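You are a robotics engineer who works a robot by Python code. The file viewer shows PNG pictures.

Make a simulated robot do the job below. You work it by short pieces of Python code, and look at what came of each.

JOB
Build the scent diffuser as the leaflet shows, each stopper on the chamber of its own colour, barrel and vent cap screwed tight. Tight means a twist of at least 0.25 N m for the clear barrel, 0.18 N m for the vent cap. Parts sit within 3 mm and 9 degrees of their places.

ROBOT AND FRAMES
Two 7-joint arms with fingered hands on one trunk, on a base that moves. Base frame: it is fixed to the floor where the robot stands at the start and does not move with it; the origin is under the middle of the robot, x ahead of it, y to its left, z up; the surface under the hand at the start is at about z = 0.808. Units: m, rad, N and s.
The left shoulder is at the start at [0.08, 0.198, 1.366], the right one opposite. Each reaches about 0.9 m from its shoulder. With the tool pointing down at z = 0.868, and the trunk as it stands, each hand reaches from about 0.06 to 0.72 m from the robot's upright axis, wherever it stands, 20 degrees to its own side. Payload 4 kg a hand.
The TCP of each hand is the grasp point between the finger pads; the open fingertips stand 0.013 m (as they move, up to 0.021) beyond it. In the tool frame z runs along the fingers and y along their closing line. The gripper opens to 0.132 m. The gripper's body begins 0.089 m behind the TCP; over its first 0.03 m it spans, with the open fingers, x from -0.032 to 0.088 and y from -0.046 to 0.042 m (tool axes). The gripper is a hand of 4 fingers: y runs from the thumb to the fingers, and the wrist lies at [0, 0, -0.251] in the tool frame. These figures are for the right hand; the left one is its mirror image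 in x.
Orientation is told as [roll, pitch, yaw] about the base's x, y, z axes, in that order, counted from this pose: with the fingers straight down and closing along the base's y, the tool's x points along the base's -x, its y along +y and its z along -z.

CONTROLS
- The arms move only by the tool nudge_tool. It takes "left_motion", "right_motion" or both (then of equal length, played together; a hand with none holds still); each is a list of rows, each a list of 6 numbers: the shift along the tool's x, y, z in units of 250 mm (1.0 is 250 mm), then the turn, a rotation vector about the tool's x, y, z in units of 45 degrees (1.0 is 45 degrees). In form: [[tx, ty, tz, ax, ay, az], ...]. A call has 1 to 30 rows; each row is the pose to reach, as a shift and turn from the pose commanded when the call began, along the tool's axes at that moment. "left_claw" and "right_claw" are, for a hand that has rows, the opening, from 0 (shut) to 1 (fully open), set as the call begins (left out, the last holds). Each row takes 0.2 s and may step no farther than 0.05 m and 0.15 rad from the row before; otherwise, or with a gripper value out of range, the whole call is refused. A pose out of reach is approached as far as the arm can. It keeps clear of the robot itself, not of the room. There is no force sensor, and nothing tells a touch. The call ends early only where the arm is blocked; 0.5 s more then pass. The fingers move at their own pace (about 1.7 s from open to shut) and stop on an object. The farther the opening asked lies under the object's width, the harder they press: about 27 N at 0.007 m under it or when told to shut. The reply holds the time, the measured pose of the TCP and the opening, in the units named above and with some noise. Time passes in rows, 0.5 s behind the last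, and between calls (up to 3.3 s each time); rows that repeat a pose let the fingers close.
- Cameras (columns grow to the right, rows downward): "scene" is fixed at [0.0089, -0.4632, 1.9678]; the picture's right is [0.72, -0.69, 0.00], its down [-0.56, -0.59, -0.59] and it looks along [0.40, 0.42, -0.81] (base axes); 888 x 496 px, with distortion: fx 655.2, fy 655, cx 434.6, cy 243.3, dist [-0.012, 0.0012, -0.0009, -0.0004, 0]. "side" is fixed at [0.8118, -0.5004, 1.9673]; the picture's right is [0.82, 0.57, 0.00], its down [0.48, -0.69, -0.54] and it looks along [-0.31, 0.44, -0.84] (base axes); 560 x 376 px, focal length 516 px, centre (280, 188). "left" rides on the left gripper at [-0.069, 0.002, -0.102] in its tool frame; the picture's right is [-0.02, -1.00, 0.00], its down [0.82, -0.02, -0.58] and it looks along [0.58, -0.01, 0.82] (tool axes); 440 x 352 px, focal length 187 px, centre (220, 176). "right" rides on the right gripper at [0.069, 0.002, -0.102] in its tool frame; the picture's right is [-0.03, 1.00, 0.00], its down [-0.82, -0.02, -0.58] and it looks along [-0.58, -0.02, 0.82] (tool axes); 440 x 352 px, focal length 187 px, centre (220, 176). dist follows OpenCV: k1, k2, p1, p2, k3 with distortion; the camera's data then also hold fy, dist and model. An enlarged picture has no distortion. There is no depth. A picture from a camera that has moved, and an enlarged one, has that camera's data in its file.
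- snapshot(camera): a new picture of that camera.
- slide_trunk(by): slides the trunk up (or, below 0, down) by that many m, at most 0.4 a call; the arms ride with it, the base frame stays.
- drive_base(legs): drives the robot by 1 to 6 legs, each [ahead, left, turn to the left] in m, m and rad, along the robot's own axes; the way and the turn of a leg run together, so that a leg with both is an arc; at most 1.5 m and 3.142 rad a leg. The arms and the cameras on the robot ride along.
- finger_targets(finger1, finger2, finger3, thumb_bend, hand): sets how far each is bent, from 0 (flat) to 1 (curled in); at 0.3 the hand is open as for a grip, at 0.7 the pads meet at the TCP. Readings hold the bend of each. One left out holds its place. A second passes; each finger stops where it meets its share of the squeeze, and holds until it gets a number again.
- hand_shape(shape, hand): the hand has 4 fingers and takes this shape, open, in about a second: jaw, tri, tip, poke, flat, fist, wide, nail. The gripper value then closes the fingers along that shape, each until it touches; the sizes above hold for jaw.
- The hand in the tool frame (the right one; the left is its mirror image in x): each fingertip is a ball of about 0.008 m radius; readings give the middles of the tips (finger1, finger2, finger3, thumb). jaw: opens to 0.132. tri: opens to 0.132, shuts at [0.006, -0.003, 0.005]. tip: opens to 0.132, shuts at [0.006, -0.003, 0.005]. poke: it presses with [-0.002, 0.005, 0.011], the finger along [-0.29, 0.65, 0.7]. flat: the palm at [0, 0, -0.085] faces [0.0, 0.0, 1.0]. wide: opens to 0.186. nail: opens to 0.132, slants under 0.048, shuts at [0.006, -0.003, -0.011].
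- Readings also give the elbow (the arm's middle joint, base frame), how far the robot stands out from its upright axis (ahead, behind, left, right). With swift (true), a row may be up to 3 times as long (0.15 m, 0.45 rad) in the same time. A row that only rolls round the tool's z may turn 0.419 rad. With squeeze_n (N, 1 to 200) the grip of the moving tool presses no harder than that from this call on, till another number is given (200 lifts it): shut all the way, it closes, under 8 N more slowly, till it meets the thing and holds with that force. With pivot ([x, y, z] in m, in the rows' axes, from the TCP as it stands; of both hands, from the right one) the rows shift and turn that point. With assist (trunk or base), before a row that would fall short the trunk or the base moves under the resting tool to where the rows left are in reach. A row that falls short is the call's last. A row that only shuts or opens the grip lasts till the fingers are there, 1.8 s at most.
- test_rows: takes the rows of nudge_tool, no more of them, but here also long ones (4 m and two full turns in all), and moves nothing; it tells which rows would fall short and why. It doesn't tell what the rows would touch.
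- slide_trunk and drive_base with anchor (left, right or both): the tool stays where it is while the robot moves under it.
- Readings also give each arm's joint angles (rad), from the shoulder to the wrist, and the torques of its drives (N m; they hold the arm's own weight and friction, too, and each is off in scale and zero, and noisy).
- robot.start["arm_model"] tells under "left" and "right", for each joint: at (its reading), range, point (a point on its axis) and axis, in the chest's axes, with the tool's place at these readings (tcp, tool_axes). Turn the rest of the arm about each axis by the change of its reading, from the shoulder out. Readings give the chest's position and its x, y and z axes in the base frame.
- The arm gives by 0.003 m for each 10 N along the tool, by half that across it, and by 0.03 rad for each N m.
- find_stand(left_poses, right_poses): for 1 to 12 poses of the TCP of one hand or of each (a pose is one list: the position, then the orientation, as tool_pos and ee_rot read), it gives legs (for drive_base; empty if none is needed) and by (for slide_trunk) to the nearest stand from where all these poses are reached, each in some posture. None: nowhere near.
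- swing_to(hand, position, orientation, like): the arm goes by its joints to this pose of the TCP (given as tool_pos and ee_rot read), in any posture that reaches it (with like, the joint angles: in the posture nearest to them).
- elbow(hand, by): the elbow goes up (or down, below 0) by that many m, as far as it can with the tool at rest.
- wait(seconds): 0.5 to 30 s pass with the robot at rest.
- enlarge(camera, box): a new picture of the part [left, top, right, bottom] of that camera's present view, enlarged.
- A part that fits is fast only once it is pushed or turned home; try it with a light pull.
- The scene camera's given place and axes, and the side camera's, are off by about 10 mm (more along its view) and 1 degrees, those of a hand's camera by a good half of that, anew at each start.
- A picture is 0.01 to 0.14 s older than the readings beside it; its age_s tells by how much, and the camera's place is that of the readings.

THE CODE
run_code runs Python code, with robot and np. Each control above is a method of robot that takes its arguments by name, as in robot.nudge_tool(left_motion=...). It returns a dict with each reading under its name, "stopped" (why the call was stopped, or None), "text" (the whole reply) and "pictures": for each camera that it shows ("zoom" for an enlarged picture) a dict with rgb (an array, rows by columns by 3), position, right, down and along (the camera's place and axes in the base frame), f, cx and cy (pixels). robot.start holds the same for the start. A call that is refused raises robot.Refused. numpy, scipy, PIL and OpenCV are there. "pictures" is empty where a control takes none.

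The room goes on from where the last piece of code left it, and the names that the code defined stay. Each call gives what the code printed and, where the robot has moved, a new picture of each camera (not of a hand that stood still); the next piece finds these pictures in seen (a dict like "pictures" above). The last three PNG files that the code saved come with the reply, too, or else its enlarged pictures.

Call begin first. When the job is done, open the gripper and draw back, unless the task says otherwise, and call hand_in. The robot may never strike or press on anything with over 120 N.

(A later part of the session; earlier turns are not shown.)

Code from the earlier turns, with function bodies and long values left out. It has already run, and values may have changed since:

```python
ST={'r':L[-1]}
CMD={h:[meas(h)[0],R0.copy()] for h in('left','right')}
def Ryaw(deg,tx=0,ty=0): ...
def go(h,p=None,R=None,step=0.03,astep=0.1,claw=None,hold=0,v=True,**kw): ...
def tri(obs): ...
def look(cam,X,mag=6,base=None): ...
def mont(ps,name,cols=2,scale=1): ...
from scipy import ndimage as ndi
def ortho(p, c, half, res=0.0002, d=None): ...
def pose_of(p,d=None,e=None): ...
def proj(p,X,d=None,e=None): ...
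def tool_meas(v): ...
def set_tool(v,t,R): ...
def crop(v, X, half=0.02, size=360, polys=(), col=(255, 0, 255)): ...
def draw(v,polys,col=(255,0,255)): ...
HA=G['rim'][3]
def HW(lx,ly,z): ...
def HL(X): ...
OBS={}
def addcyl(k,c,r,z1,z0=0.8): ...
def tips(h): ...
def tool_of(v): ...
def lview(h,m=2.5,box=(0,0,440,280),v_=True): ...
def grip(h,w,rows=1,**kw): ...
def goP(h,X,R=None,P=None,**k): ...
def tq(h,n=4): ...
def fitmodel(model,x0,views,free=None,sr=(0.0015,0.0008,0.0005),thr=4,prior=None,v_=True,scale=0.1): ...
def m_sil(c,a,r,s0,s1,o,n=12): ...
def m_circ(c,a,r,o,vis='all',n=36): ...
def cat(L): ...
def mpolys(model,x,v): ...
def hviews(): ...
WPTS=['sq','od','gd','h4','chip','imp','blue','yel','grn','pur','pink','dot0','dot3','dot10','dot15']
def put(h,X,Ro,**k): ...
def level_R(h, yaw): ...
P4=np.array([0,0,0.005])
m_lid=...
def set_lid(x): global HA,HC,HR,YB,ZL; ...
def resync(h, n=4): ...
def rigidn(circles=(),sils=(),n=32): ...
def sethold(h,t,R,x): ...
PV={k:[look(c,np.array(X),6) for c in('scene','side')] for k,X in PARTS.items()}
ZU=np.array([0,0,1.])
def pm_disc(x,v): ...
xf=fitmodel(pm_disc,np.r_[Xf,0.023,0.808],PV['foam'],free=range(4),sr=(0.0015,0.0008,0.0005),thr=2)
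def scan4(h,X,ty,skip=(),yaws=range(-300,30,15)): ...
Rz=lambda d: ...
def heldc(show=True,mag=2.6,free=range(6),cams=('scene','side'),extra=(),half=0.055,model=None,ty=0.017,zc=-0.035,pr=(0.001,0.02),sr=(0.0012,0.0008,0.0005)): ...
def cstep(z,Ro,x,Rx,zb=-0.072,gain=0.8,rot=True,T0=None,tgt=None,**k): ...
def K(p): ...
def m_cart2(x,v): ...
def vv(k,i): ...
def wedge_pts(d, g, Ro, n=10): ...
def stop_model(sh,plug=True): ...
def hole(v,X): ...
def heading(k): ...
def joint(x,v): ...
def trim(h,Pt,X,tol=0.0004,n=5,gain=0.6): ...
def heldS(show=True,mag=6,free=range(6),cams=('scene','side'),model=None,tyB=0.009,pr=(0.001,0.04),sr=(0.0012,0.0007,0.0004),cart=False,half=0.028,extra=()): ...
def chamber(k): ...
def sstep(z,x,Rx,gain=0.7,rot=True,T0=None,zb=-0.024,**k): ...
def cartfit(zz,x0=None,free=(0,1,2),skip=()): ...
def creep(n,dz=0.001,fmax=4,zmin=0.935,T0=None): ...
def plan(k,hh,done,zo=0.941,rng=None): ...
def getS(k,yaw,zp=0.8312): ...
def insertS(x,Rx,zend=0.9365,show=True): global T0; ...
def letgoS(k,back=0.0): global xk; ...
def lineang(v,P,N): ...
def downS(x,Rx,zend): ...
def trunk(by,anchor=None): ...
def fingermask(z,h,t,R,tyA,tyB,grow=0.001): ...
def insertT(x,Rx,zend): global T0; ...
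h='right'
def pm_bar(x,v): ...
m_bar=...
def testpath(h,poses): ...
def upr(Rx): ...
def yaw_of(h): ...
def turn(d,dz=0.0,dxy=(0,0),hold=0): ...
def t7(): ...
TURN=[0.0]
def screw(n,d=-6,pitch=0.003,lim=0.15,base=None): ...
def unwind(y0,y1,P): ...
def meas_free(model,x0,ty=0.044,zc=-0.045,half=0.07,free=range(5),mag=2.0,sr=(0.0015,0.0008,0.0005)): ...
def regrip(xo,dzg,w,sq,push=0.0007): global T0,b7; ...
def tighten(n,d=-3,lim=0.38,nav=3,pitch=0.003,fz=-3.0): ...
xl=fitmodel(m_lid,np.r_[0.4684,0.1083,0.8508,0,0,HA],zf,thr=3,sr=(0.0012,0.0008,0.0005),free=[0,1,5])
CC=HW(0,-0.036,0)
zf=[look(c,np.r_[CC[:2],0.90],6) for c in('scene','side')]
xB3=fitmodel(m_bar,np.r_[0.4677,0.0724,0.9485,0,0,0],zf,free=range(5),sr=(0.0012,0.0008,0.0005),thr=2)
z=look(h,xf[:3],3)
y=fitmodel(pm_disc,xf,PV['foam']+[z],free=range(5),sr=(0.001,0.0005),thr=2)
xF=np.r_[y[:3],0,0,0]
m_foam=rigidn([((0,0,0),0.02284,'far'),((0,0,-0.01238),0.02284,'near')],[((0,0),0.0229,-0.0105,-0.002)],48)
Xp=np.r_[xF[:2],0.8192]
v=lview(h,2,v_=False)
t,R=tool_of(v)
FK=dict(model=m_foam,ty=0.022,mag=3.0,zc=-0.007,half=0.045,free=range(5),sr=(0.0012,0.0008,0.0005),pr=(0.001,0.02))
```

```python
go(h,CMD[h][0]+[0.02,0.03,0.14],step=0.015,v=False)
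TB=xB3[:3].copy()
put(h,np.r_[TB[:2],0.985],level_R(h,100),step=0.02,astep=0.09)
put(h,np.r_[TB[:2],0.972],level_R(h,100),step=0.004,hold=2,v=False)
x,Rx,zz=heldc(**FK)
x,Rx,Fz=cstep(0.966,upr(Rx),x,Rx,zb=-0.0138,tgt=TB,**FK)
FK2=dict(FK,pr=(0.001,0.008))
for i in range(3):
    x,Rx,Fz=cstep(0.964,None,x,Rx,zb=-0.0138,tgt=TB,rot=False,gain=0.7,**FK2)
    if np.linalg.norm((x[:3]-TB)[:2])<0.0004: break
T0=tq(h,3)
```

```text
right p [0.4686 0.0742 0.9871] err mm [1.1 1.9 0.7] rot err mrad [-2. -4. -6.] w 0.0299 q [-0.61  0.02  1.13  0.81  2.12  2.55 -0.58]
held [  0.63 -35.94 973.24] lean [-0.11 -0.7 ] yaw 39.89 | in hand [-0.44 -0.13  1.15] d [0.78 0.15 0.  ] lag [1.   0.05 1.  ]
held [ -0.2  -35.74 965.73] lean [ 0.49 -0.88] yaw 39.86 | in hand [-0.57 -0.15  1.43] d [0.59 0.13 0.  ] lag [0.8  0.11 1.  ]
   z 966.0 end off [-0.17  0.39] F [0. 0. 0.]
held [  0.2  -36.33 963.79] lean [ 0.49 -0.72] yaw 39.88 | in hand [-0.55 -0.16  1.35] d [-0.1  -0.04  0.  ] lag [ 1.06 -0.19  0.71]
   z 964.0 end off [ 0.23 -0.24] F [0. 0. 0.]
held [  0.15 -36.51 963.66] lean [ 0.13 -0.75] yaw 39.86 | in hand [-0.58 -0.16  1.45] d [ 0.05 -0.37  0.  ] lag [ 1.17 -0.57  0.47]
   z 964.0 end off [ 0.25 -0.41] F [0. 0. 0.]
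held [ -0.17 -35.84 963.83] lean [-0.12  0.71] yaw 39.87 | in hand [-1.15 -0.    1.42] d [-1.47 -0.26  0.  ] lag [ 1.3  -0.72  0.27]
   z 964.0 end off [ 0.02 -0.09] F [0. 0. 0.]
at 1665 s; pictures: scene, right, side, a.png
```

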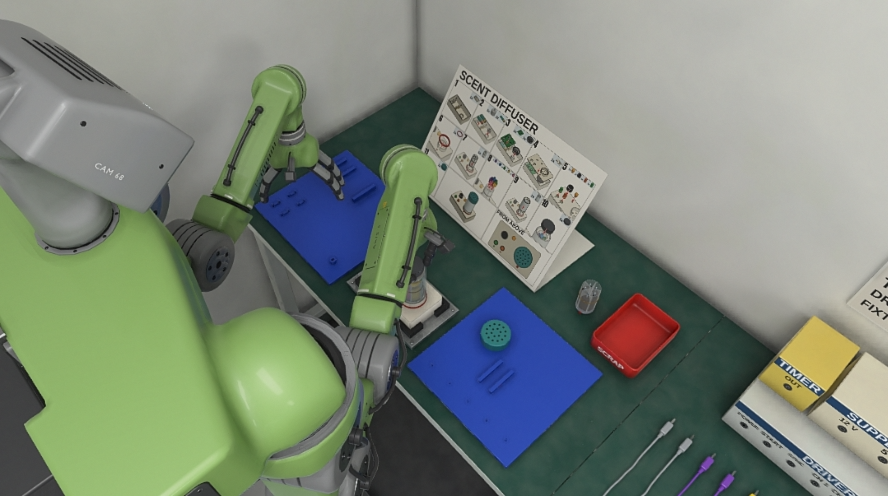

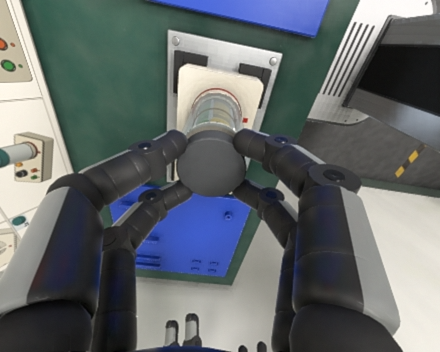

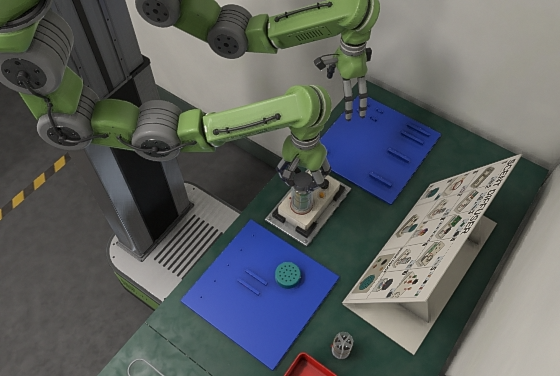

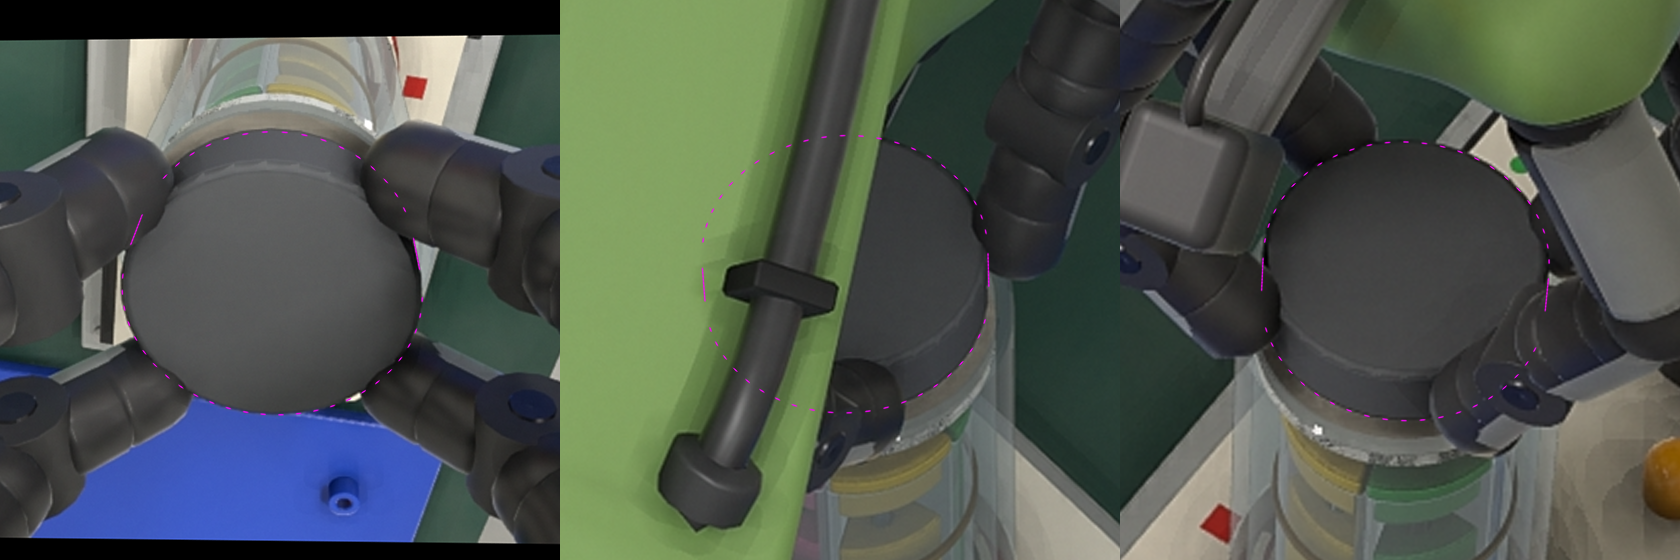

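```python
FK3=dict(FK,free=range(3))
for z_ in (0.9622,0.9608,0.9595,0.9583,0.9572,0.9562):
    x,Rx,Fz=cstep(z_,None,x,Rx,zb=-0.0138,tgt=TB,rot=False,gain=0.3,T0=T0,**FK3)
    if Fz[2]<-1.3: print('contact');break
```

```text
held [ -0.18 -36.17 963.38] lean [-0.21  0.65] yaw 39.82 | in hand [-0.45 -0.13  0.99] d [0. 0. 0.] lag [ 1.05 -0.41  1.02]
   z 962.2 end off [ 0.02 -0.4 ] F [ 0.   0.  -0.2]
held [  0.03 -35.88 960.62] lean [-0.34  0.95] yaw 39.95 | in hand [-0.5  -0.05  1.37] d [0. 0. 0.] lag [ 1.35 -0.27  1.22]
   z 960.8 end off [ 0.27 -0.19] F [ 0.4 -0.6 -1.8]
contact
at 1668 s; pictures: scene, right, side, a.png
```

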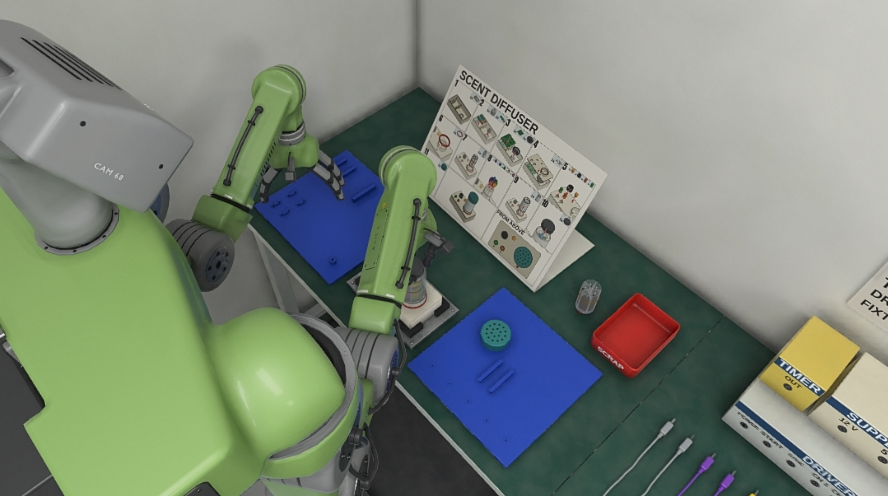

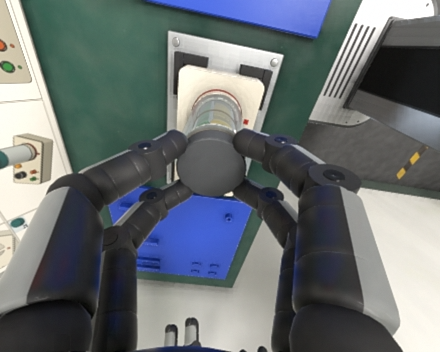

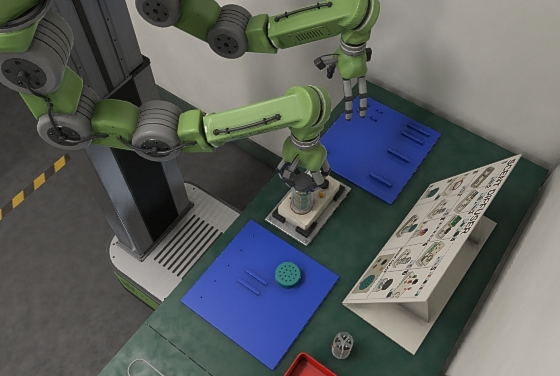

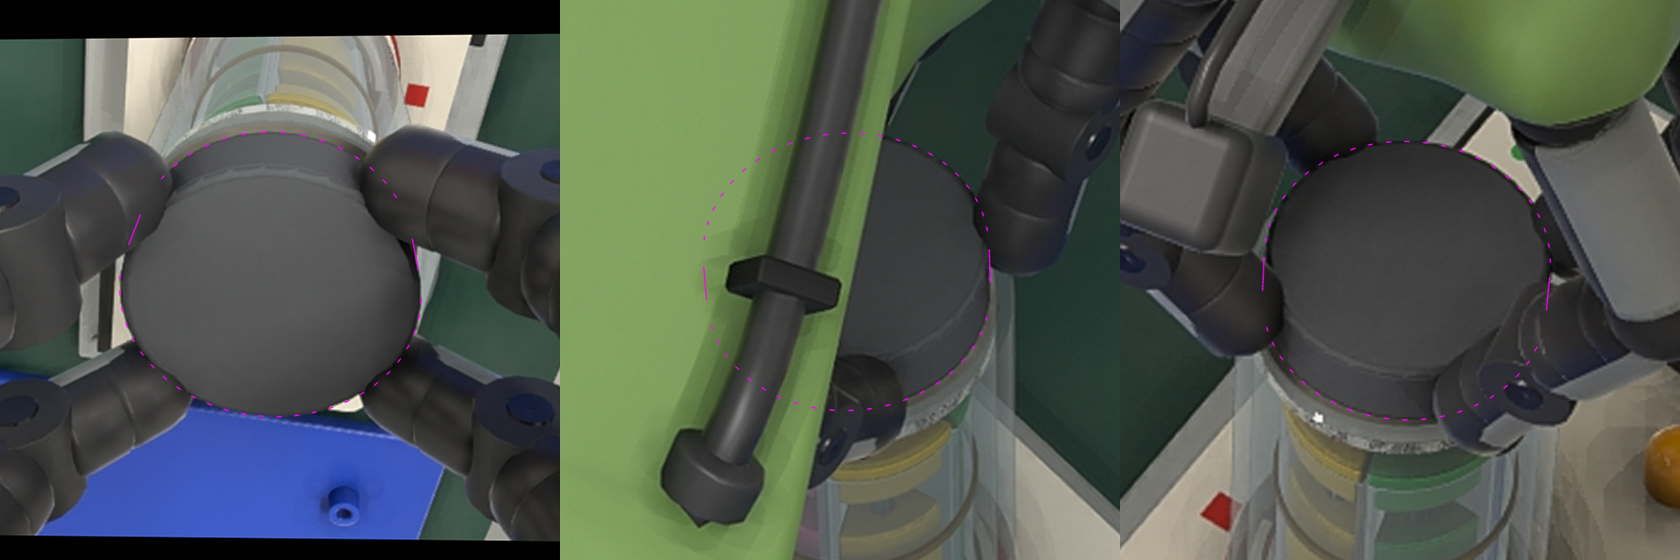

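```python
go(h,CMD[h][0]+[0,0,0.0004],hold=1,v=False)
grip(h,0.052,rows=5)
go(h,CMD[h][0]+[0,0,0.035],step=0.005,hold=1,v=False)
m_foam2=rigidn([((0,0,0),0.02284,'far')],[((0,0),0.0229,-0.006,-0.002)],48)
xF2,t,R=meas_free(m_foam2,np.r_[TB[:2],0.9566,0,0,0],ty=0.034,zc=-0.01,half=0.045,mag=3,sr=(0.002,0.001,0.0005))
```

```text
tips [[17.5, 33.8, 5.3], [-18.1, 34.0, 5.5], [-18.1, -34.3, 4.8], [18.9, -34.3, 4.3]] w 0.0525
all [469.    72.82 955.74] [0.55 0.23] fixed [468.83  72.76 955.82] [0.51 0.24] tool lag [ 0.73 -0.14  0.08]
at 1672 s; pictures: scene, right, side, a.png
```

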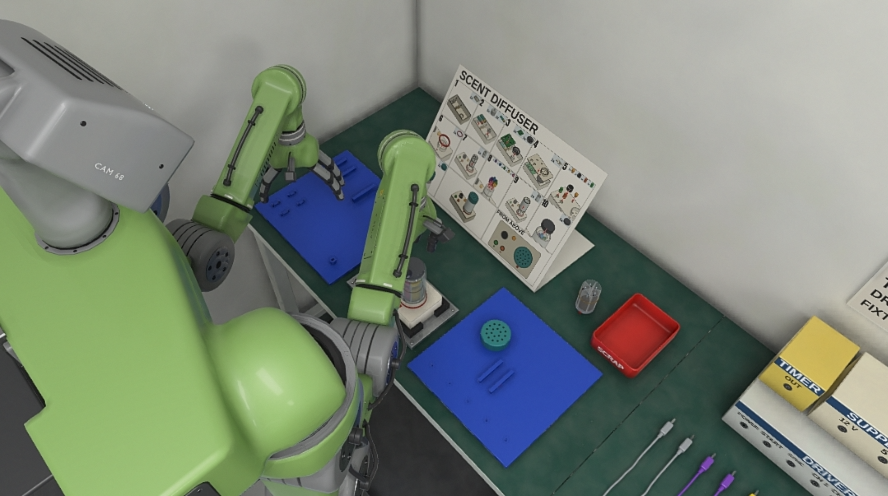

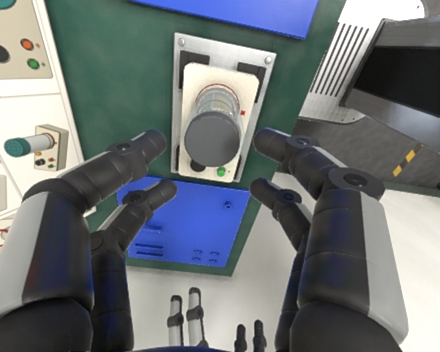

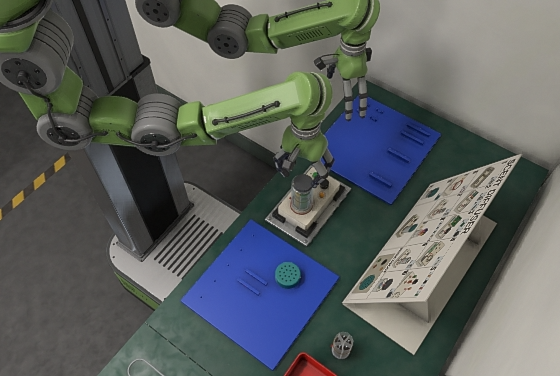

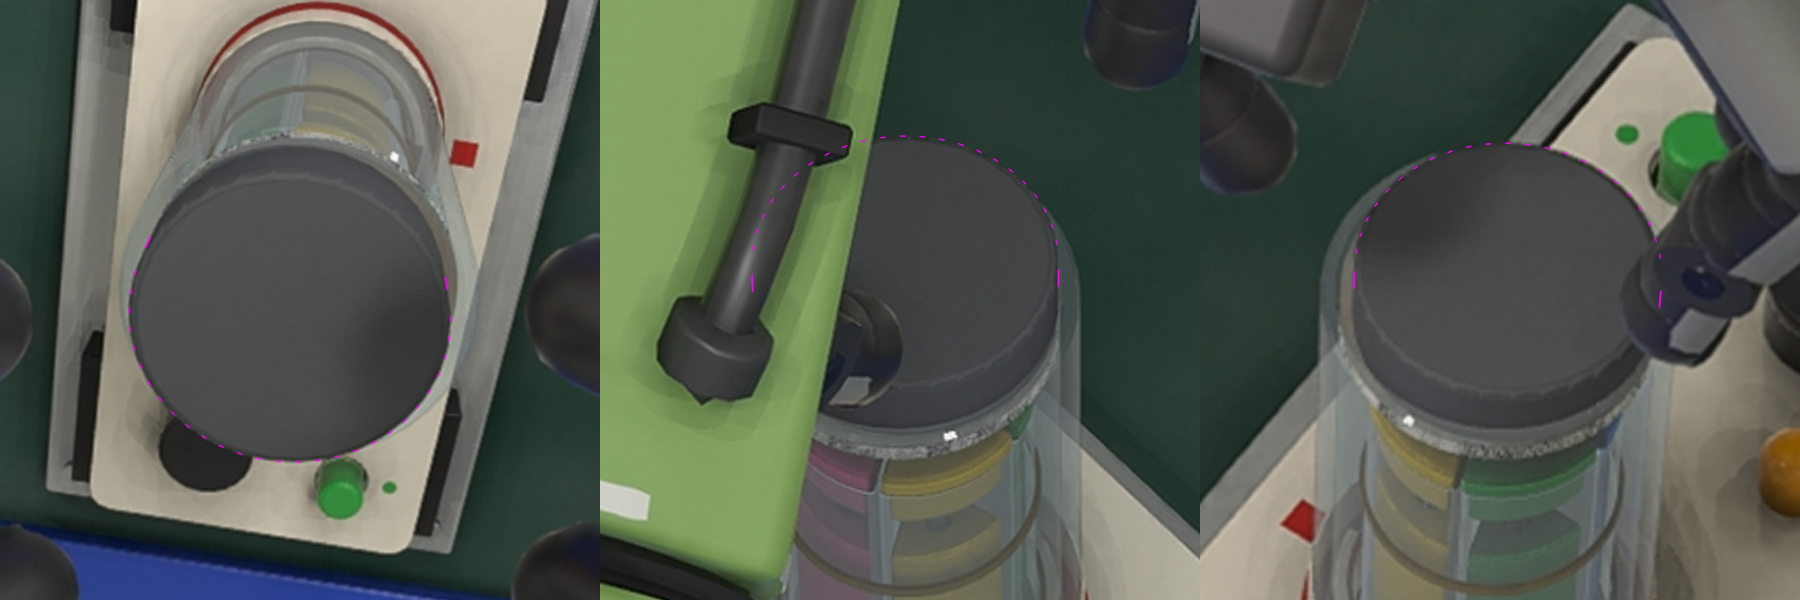

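```python
go(h,[0.50,-0.02,1.0],v=False)
go(h,[0.52,-0.0934,0.90],Ryaw(60),claw=0.074/0.132,hold=1)
v=lview(h,2);z=look(h,np.array([0.5383,-0.0934,0.82]),3.5);tool_meas(z);set_tool(z,*tool_of(v))
def pm_cap(x,v):
    o,_=pose_of(v);c=x[:2]
    L=m_circ(np.r_[c,x[2]],ZU,x[3],o,'far',60)+m_circ(np.r_[c,x[4]],ZU,x[3],o,'near',60)+m_sil(np.r_[c,0],ZU,x[3],0.815,0.827,o,8)
    return cat(L)
CAPV=PV['cap']+[z]
def capdots(v):
    o=ortho(v,np.array([0.5383,-0.0934,0.831]),0.03,0.0001).astype(float);mk=(o.max(2)-o.min(2)<22)&(o.max(2)<90)
    lab,n=ndi.label(mk);ar=ndi.sum(mk,lab,range(1,n+1));c=np.array(ndi.center_of_mass(mk,lab,1+np.where((ar>800)&(ar<2500))[0]))
    return np.c_[0.5383+0.03-(c[:,0]+.5)*1e-4,-0.0934+0.03-(c[:,1]+.5)*1e-4,np.full(len(c),0.831)]
DD=[capdots(q) for q in CAPV];print([len(d) for d in DD],[np.round(d.mean(0)*1e3,2) for d in DD])
X3=[]
for p in DD[0]:
    ob=[(q,proj(q,d[np.argmin(np.linalg.norm(d-p,axis=1))])) for q,d in zip(CAPV,DD)];X3.append(tri(ob)[0])
X3=np.array(X3);cc=X3.mean(0);print(cc,np.round(np.hypot(*(X3-cc)[:,:2].T)*1e3,1),np.round(np.sort(np.degrees(np.arctan2(*(X3-cc)[:,1::-1].T))),1))
xcp=fitmodel(pm_cap,np.r_[cc[:2],0.8298,0.030,0.811],CAPV,sr=(0.0015,0.0008,0.0005),thr=2)
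mont([draw(crop(q,np.r_[cc[:2],0.82],0.042,600),mpolys(pm_cap,xcp,q)) for q in CAPV],'a.png',3)
```

```text
right p [ 0.5206 -0.0931  0.9007] err mm [0.6 0.3 0.7] rot err mrad [-3. -4. -3.] w 0.0729 q [-0.24 -0.03  0.89  0.97  2.29  2.31 -0.09]
loc [-0.16  1.34  0.31  0.18  0.44 -0.09] n 70 4 med 0.106
tool by vision - cmd [1.01 0.39 0.9 ] [-1.  -2.6 -3.2]
[18, 18, 18] [array([539.69, -91.57, 831.  ]), array([539.74, -91.59, 831.  ]), array([539.68, -91.6 , 831.  ])]
[ 0.5397 -0.0916  0.8309] [19. 19. 19. 19.  9. 19.  9. 19.  9.  9. 19.  9. 19.  9. 19. 19. 19. 19.] [-156.9 -156.8 -126.8  -96.8  -96.8  -66.8  -36.8  -36.8   -6.8   23.2   23.2   53.2   83.2   83.2  113.2  143.2  143.2  173.2]
fit [539.7  -91.59 829.31  30.02 809.12] n [63, 66, 65] inl 0.83
at 1676 s; pictures: scene, right, side, a.png
```

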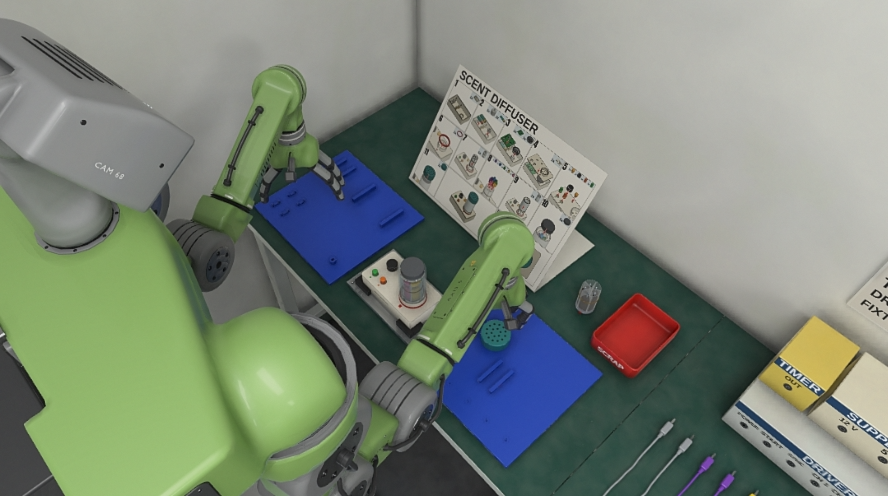

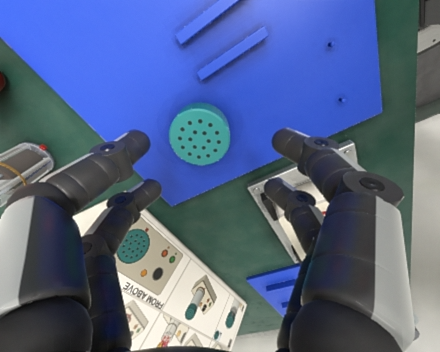

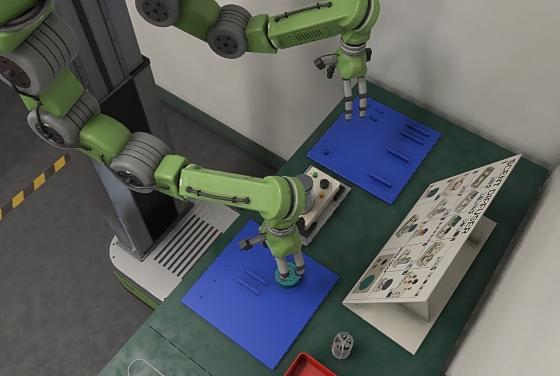

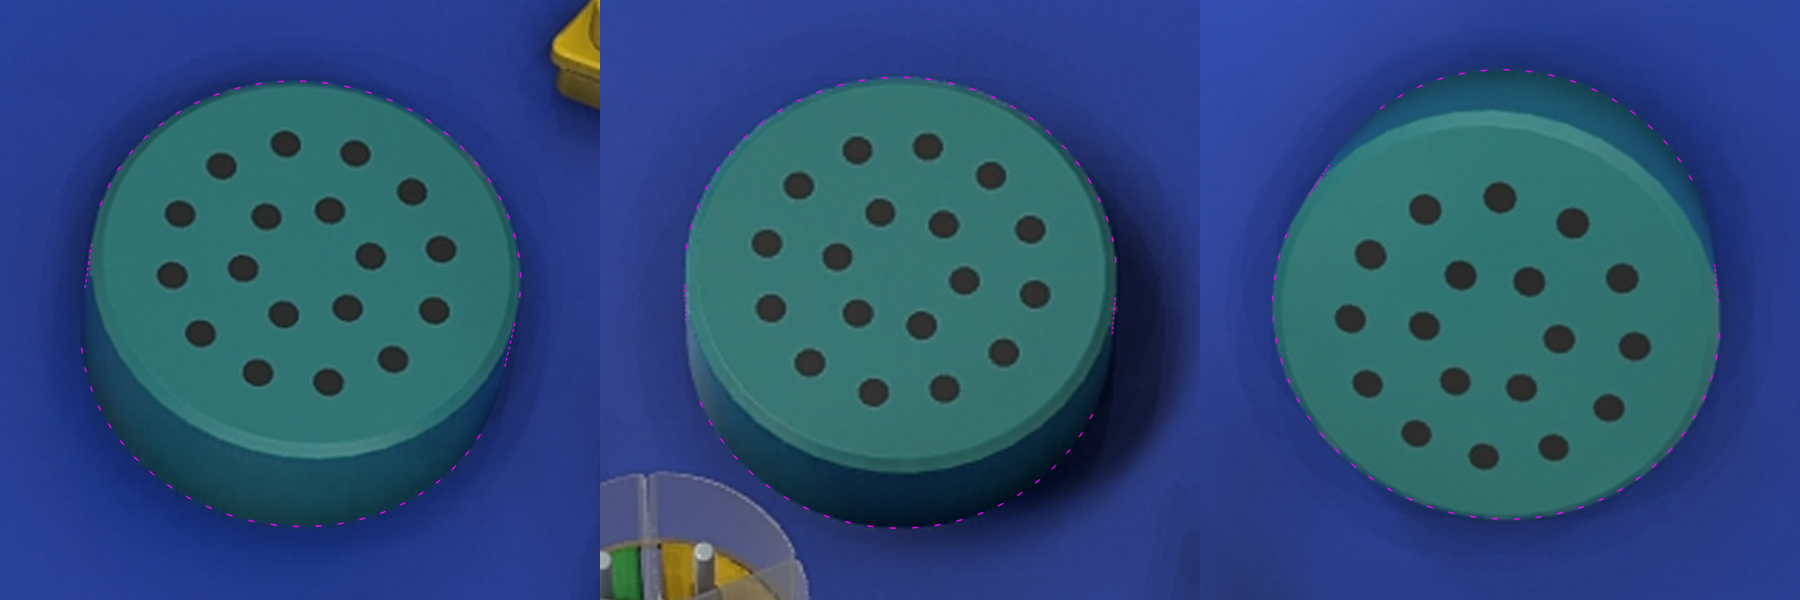

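```python
dots=[((r*np.cos(a),r*np.sin(a),0.0),0.002,'all') for r,n in((0.009,6),(0.019,12)) for a in np.arange(n)*2*np.pi/n]
_c1=rigidn([((0,0,-0.0016),0.03002,'far'),((0,0,-0.0218),0.03002,'near')],[((0,0),0.03002,-0.018,-0.004)],48);_c2=rigidn(dots,[],8)
def m_cap(x,v):
    A,B=_c1(x,v),_c2(x,v);return tuple(np.concatenate([p,q]) for p,q in zip(A,B))
xC=np.r_[cc,0,0,np.radians(23.2)];OBS.pop('cap')
scan4(h,np.r_[cc[:2],0.8225],0.045,yaws=range(30,120,15))
Xp=np.r_[cc[:2],0.8222]
goP(h,Xp+[0,0,0.025],Ryaw(60),P4,step=0.01,hold=1,v=False)
trim(h,P4,Xp+[0,0,0.025],tol=0.0007,n=3,gain=0.8)
go(h,CMD[h][0]+[0,0,-0.024],step=0.005,hold=1,v=False)
v,t,R=trim(h,P4,Xp,tol=0.0004)
WPTS[:]=[]
grip(h,0.037,rows=6,squeeze_n=20)
v=lview(h,2,v_=False);t,R=tool_of(v);sethold(h,t,R,xC)
go(h,CMD[h][0]+[0,0,0.02],step=0.003,hold=2,v=False)
CK=dict(model=m_cap,ty=0.030,mag=2.6,zc=-0.012,half=0.05,free=range(6),sr=(0.0015,0.0008,0.0005),pr=(0.0015,0.03))
x,Rx,zz=heldc(**CK);print(np.round(tips(h)*1e3,1))
```

```text
30:6matR 45:6matR 60:6matR 75:6matR 90:6matR 105:6matR
 trim [-0.89  0.22 -1.01]
 trim [-0.51 -0.34 -0.16]
localize: too few
 trim [ 0.44 -0.09  0.1 ]
 trim [ 0.24 -0.33 -1.26]
 trim [-0.05 -0.08 -0.64]
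 trim [-0.22  0.12 -0.22]
tips [[17.8, 30.2, 5.3], [-17.2, 30.4, 5.3], [-17.9, -29.7, 4.8], [19.1, -29.5, 4.0]] w 0.045
held [  75.33 -198.76  852.34] lean [-0.26 -0.3 ] yaw 22.6 | in hand [ 0.66  0.34 -5.32] d [ 0.29 -0.23 -0.63] lag [0.79 0.44 0.71]
[[ 17.8  30.2   5.3]
 [-17.2  30.4   5.3]
 [-17.9 -29.7   4.8]
 [ 19.1 -29.5   4. ]]
at 1685 s; pictures: scene, right, side, a.png
```

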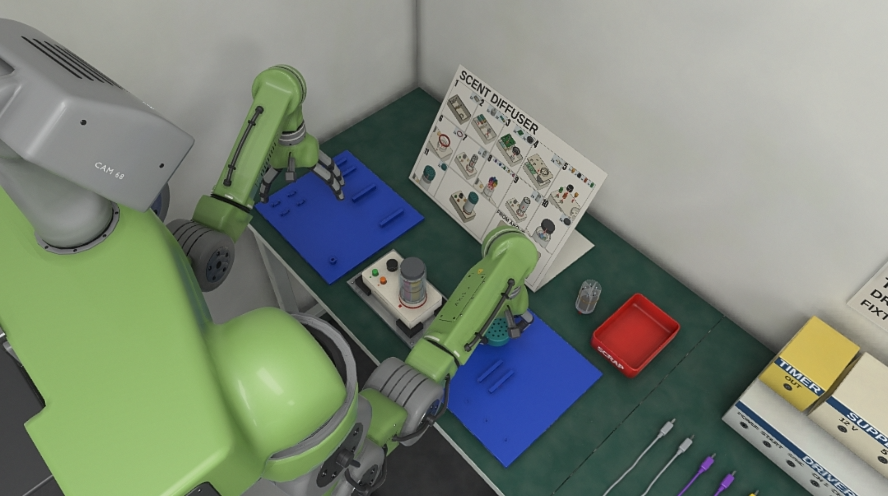

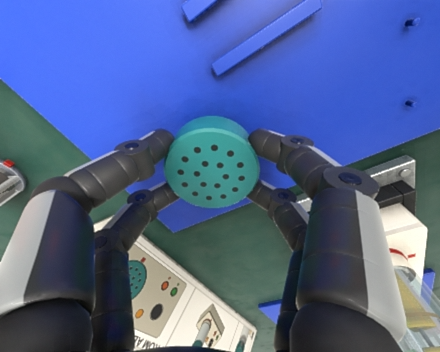

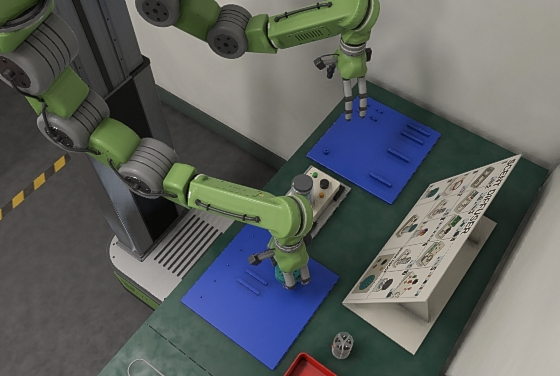

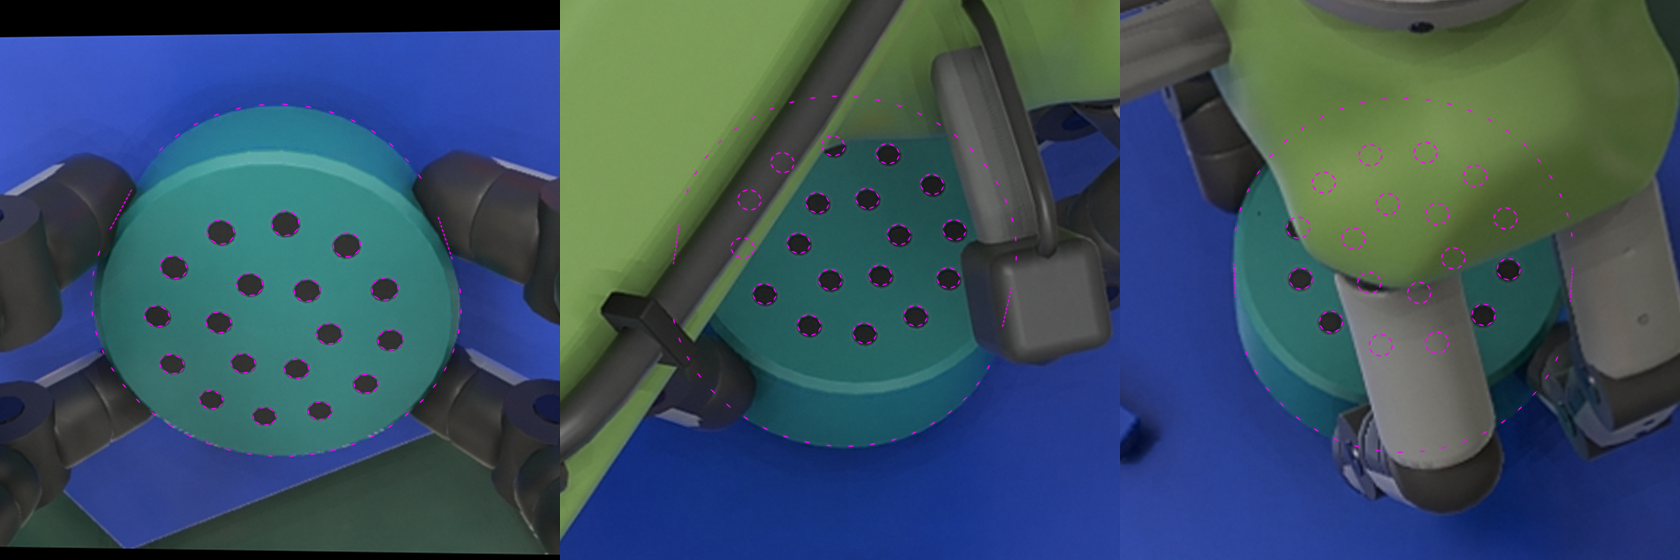

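```python
go(h,CMD[h][0]+[0,0,0.148],step=0.015,v=False)
put(h,[0.51,-0.02,1.0],level_R(h,140),step=0.02,astep=0.09,v=False)
put(h,np.r_[TB[:2],1.0],level_R(h,212),step=0.02,astep=0.09)
put(h,np.r_[TB[:2],0.988],level_R(h,212),step=0.004,hold=2,v=False)
x,Rx,zz=heldc(**CK)
CK2=dict(CK,pr=(0.001,0.01),sr=(0.0012,0.0008,0.0005))
for z_ in (0.983,0.977): x,Rx,Fz=cstep(z_,upr(Rx),x,Rx,zb=-0.022,tgt=TB,**CK2)
for i in range(4):
    x,Rx,Fz=cstep(0.9725,None,x,Rx,zb=-0.022,tgt=TB,rot=False,gain=0.6,**CK2)
    if np.linalg.norm((x[:3]-0.022*Rx[:,2]-TB)[:2])<0.00035: break
T0=tq(h,8);b7=T0[6]
```

```text
right p [0.4679 0.0726 0.9943] err mm [ 0.8 -0.3 -0.4] rot err mrad [-2.  1. -3.] w 0.0447 q [-0.61 -0.04  1.46  0.4   2.3   2.31 -2.37]
held [  0.36 -36.54 987.7 ] lean [-0.32  0.36] yaw 174.08 | in hand [ 0.15  0.15 -4.66] d [-0.41 -0.45 -0.4 ] lag [ 1.02 -0.52  0.36]
held [ -0.07 -35.23 982.83] lean [-0.26  0.22] yaw 174.15 | in hand [ 0.1   0.2  -4.64] d [ 0.19  0.04 -0.  ] lag [1.06 0.34 0.21]
   z 983.0 end off [0.2  0.61] F [0. 0. 0.]
held [ -0.08 -35.74 976.91] lean [-0.08 -0.54] yaw 174.24 | in hand [ 0.08  0.26 -4.67] d [0.06 0.09 0.08] lag [1.11 0.47 0.09]
   z 977.0 end off [0.1  0.39] F [0. 0. 0.]
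held [ -0.71 -36.77 972.55] lean [-0.49 -0.46] yaw 174.32 | in hand [ 0.17  0.24 -4.83] d [-0.14 -0.31  0.07] lag [ 0.47 -0.37 -0.03]
   z 972.5 end off [-0.39 -0.66] F [0. 0. 0.]
held [ -0.3  -36.48 972.7 ] lean [-0.4  -0.45] yaw 174.3 | in hand [ 0.2   0.24 -4.88] d [ 0.01  0.05 -0.02] lag [ 0.62 -0.51  0.13]
   z 972.5 end off [-0.01 -0.38] F [0. 0. 0.]
held [ -0.01 -36.28 972.04] lean [-0.2  -0.59] yaw 174.1 | in hand [ 0.1   0.22 -4.76] d [ 0.17  0.18 -0.18] lag [ 1.01 -0.5  -0.21]
   z 972.5 end off [ 0.22 -0.13] F [0. 0. 0.]
at 1706 s; pictures: scene, right, side, a.png
```

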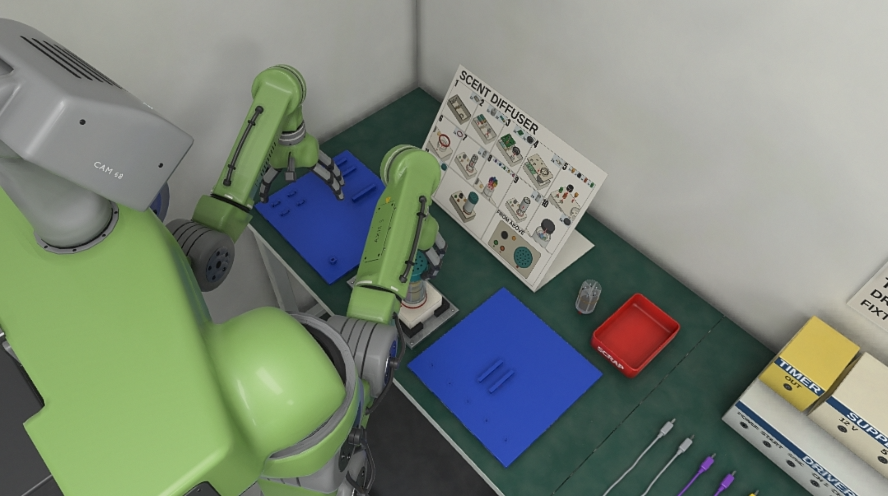

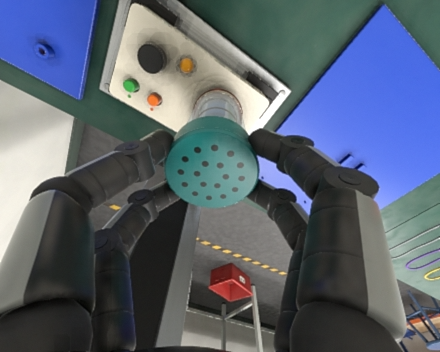

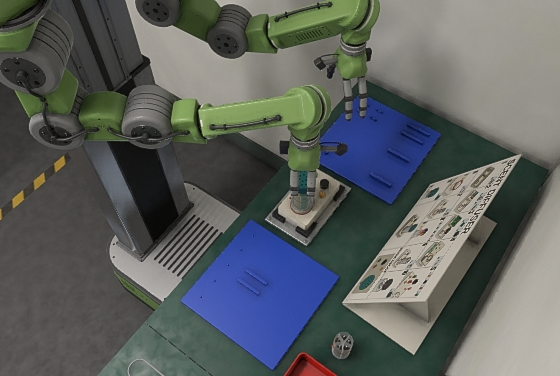

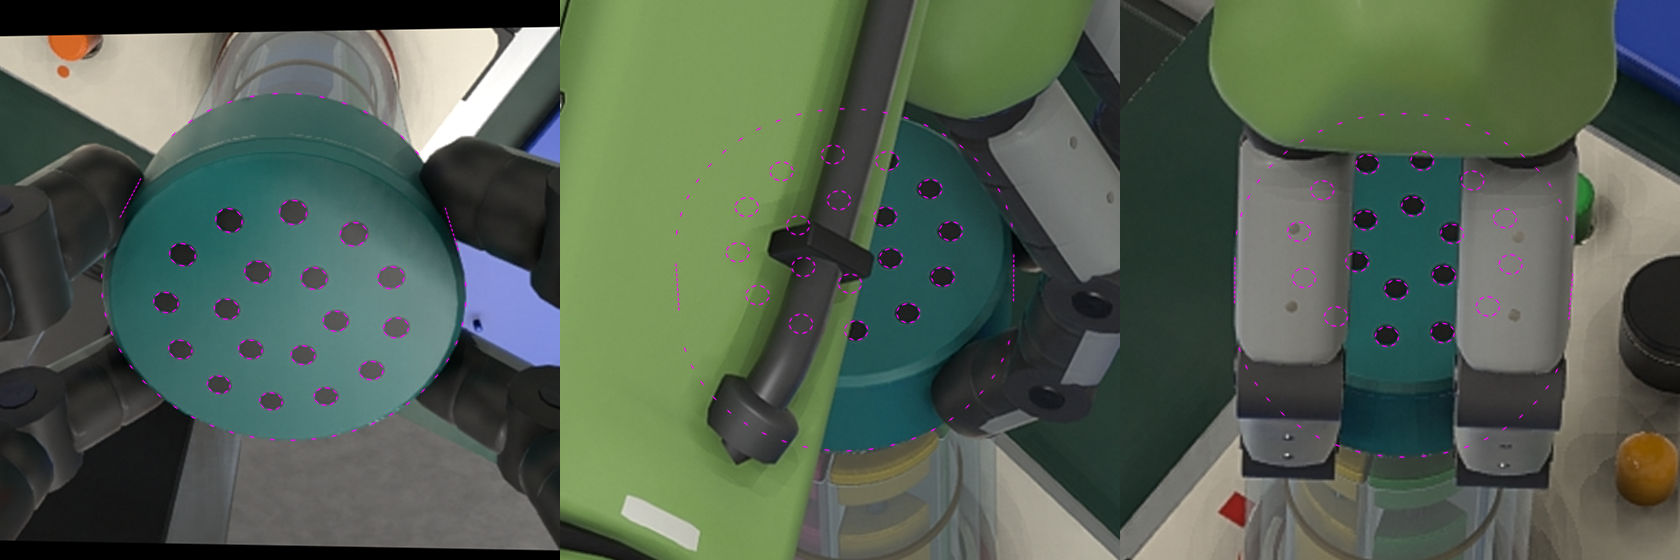

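```python
for z_ in np.arange(0.9705,0.958,-0.0015):
    x,Rx,Fz=cstep(z_,None,x,Rx,zb=-0.022,tgt=TB,rot=False,gain=0.3,T0=T0,**CK2)
    if Fz[2]<-2.0: print('contact');break
```

```text
held [  0.16 -35.89 970.62] lean [-0.2  -0.63] yaw 174.17 | in hand [ 0.1   0.27 -4.71] d [0.12 0.01 0.07] lag [ 1.21 -0.12 -0.04]
   z 970.5 end off [0.38 0.27] F [-0.1 -0.1 -0.1]
held [ -0.4  -35.74 969.25] lean [-0.17 -0.56] yaw 174.14 | in hand [ 0.1   0.27 -4.78] d [-0.1   0.03 -0.04] lag [0.78 0.13 0.14]
   z 969.0 end off [-0.17  0.41] F [-0.1  0.3 -0.4]
held [ -0.55 -36.14 967.65] lean [-0.3 -0.7] yaw 174.17 | in hand [ 0.12  0.33 -4.75] d [ 0.13 -0.11  0.03] lag [ 0.52 -0.11  0.32]
   z 967.5 end off [-0.29  0.07] F [-0.3 -0.  -0.2]
held [  0.15 -36.37 965.34] lean [-0.19 -0.04] yaw 174.43 | in hand [ 0.31  0.31 -4.85] d [-0.48  0.05  0.18] lag [ 0.98 -0.46 -0.45]
   z 966.0 end off [ 0.37 -0.44] F [-0.8 -0.8  0.7]
held [  0.1  -36.46 965.35] lean [-0.11 -0.06] yaw 174.33 | in hand [ 0.29  0.28 -4.83] d [-0.03  0.06 -0.09] lag [ 1.06 -0.7   0.43]
   z 964.5 end off [ 0.28 -0.52] F [-0.8 -0.8  0.8]
held [  0.31 -36.21 965.31] lean [ 0.08 -0.14] yaw 174.25 | in hand [ 0.1   0.33 -5.09] d [ 0.05  0.22 -0.03] lag [ 1.5  -0.46  2.48]
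   z 963.0 end off [ 0.42 -0.25] F [ 0.8  1.  -4. ]
contact
at 1715 s; pictures: scene, right, side, a.png
```

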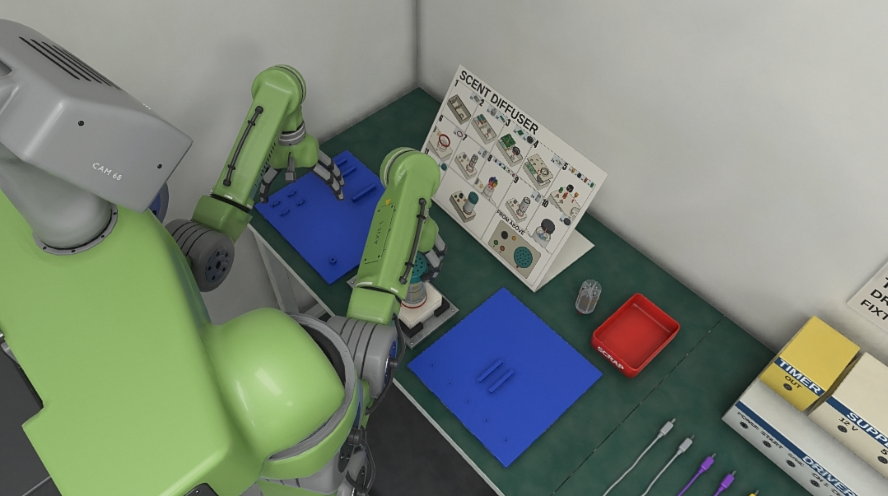

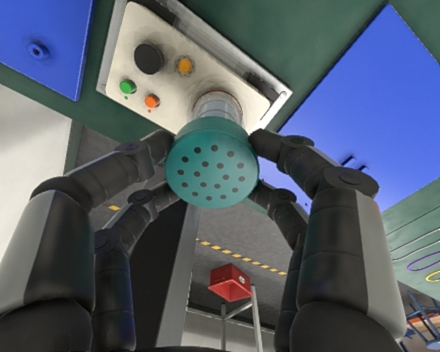

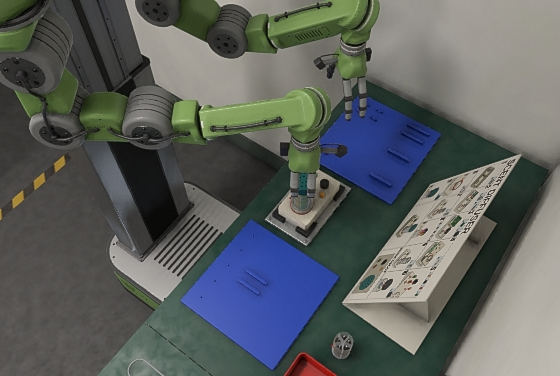

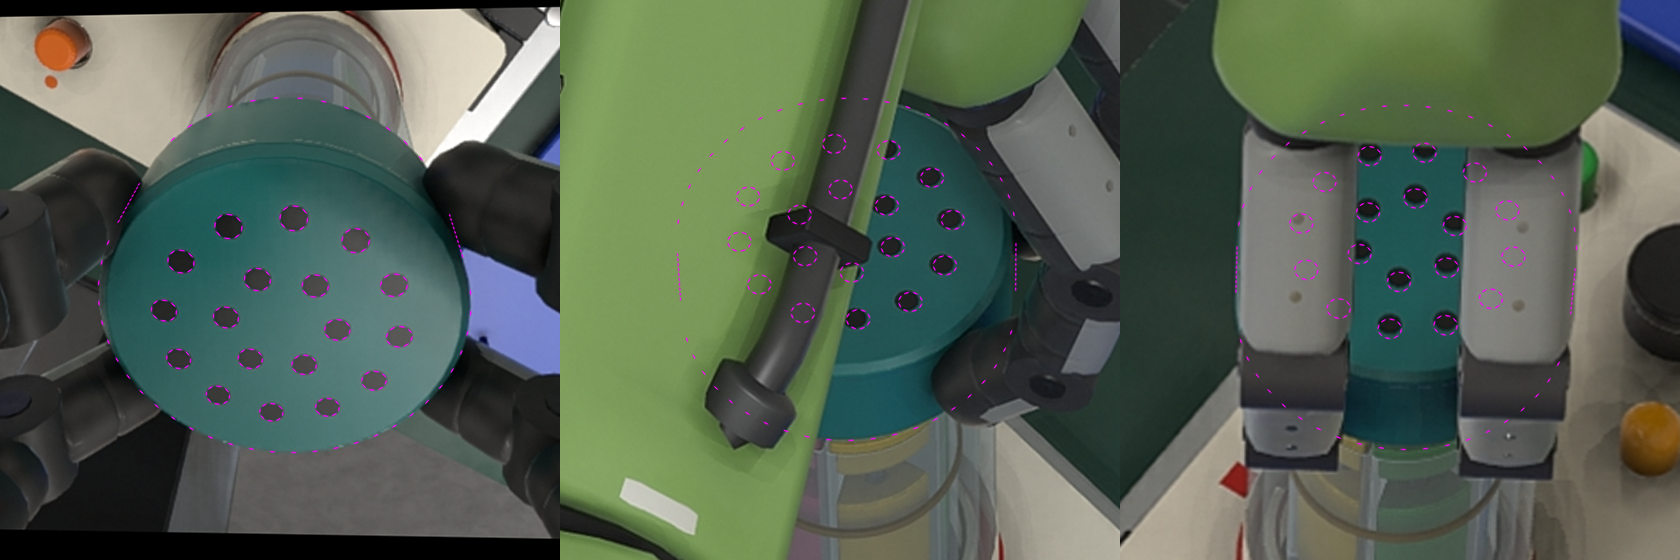

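```python
TURN[0]=0;LOG=[]
for j in range(5):
    r_=tighten(12,d=-5,lim=0.125,nav=2,fz=-4)
    x,Rx,zz=heldc(**CK2)
    if r_=='LIMIT' or ST['r'][h+'_joint angles'][6]>2.6: break
print(ST['r'][h+'_joint angles'],yaw_of(h))
```

```text
-5:0.013(1,1,-5) -10:0.047(-1,-1,-2) -15:0.033(0,-0,-4) -20:0.023(-0,-1,-4) -25:0.043(-0,-0,-4) -30:0.062(-0,-0,-4) -35:0.008(-1,1,-5) -40:0.027(-0,-1,-3) -45:0.013(0,-0,-3) -50:0.028(-0,0,-4) -55:0.057(0,0,-4) -60:0.028(0,-0,-4)
held [ -0.15 -35.86 965.1 ] lean [-0.15 -0.17] yaw 114.39 | in hand [-0.23  0.35 -4.54] d [ 0.03 -0.05  0.06] lag [ 1.33 -0.27  3.63]
-65:0.037(0,0,-4) -70:0.028(-1,1,-4) -75:0.018(0,-0,-4) -80:0.042(0,1,-5) -85:0.013(0,-0,-4) -90:0.038(0,-0,-3) -95:0.073(-0,1,-5) -100:0.047(-0,-1,-3) -105:0.013(-0,-1,-5) -110:0.028(-1,0,-3) -115:0.008(-1,1,-5) -120:0.042(-1,0,-4)
held [ -0.32 -35.61 964.8 ] lean [-0.24 -0.44] yaw 54.26 | in hand [ 0.37  0.36 -5.16] d [ 0.16  0.06 -0.17] lag [1.13 0.61 2.92]
-125:0.033(-1,0,-3) -130:0.033(-1,1,-4) -135:0.042(-1,0,-3) -140:0.033(-0,-0,-5) -145:0.008(-0,-1,-3) -150:0.038(0,-1,-4) -155:0.027(1,0,-5) -160:0.038(-0,1,-5) -165:0.022(-0,0,-5) -170:0.013(-1,1,-4) -175:0.038(-1,1,-3) -180:0.027(-1,1,-5)
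held [ -0.33 -35.81 964.5 ] lean [-0.2   0.33] yaw -5.74 | in hand [ 0.42  0.41 -5.61] d [-0.3   0.25  0.2 ] lag [1.19 0.38 2.78]
-185:0.023(-1,1,-4) -190:0.028(-0,1,-5) -195:0.033(-0,1,-4) -200:0.037(-1,1,-3) -205:0.033(-1,0,-3) -210:0.023(0,2,-6) -215:0.052(-0,2,-4) -220:0.047(0,1,-5) -225:-0.018(-1,1,-4) -230:0.042(-0,1,-4) -235:0.008(1,1,-5) -240:0.033(-0,1,-4)
held [ -0.22 -35.48 964.4 ] lean [ 0.18 -0.02] yaw -65.7 | in hand [ 0.52  0.25 -5.76] d [0.45 0.28 0.1 ] lag [1.51 0.8  2.39]
-245:0.022(1,3,-6) -250:0.062(3,3,-5) -255:0.018(1,1,-3) -260:0.043(2,2,-6) -265:0.062(2,2,-5) -270:0.033(2,3,-5) -275:0.027(2,3,-5) -280:0.062(3,4,-5) -285:0.003(1,1,-1) -290:0.057(2,4,-5) -295:0.057(2,5,-5) -300:0.003(3,5,-5)
held [ -0.24 -35.13 963.16] lean [-0.51 -0.2 ] yaw -126.34 | in hand [ 0.69 -0.38 -5.76] d [-0.1  -0.51 -0.79] lag [2.13 0.99 0.37]
[-0.606, 0.274, 0.485, 1.299, 1.834, 2.883, 2.402] -88.00396713009059
at 1792 s; pictures: scene, right, side, a.png
```

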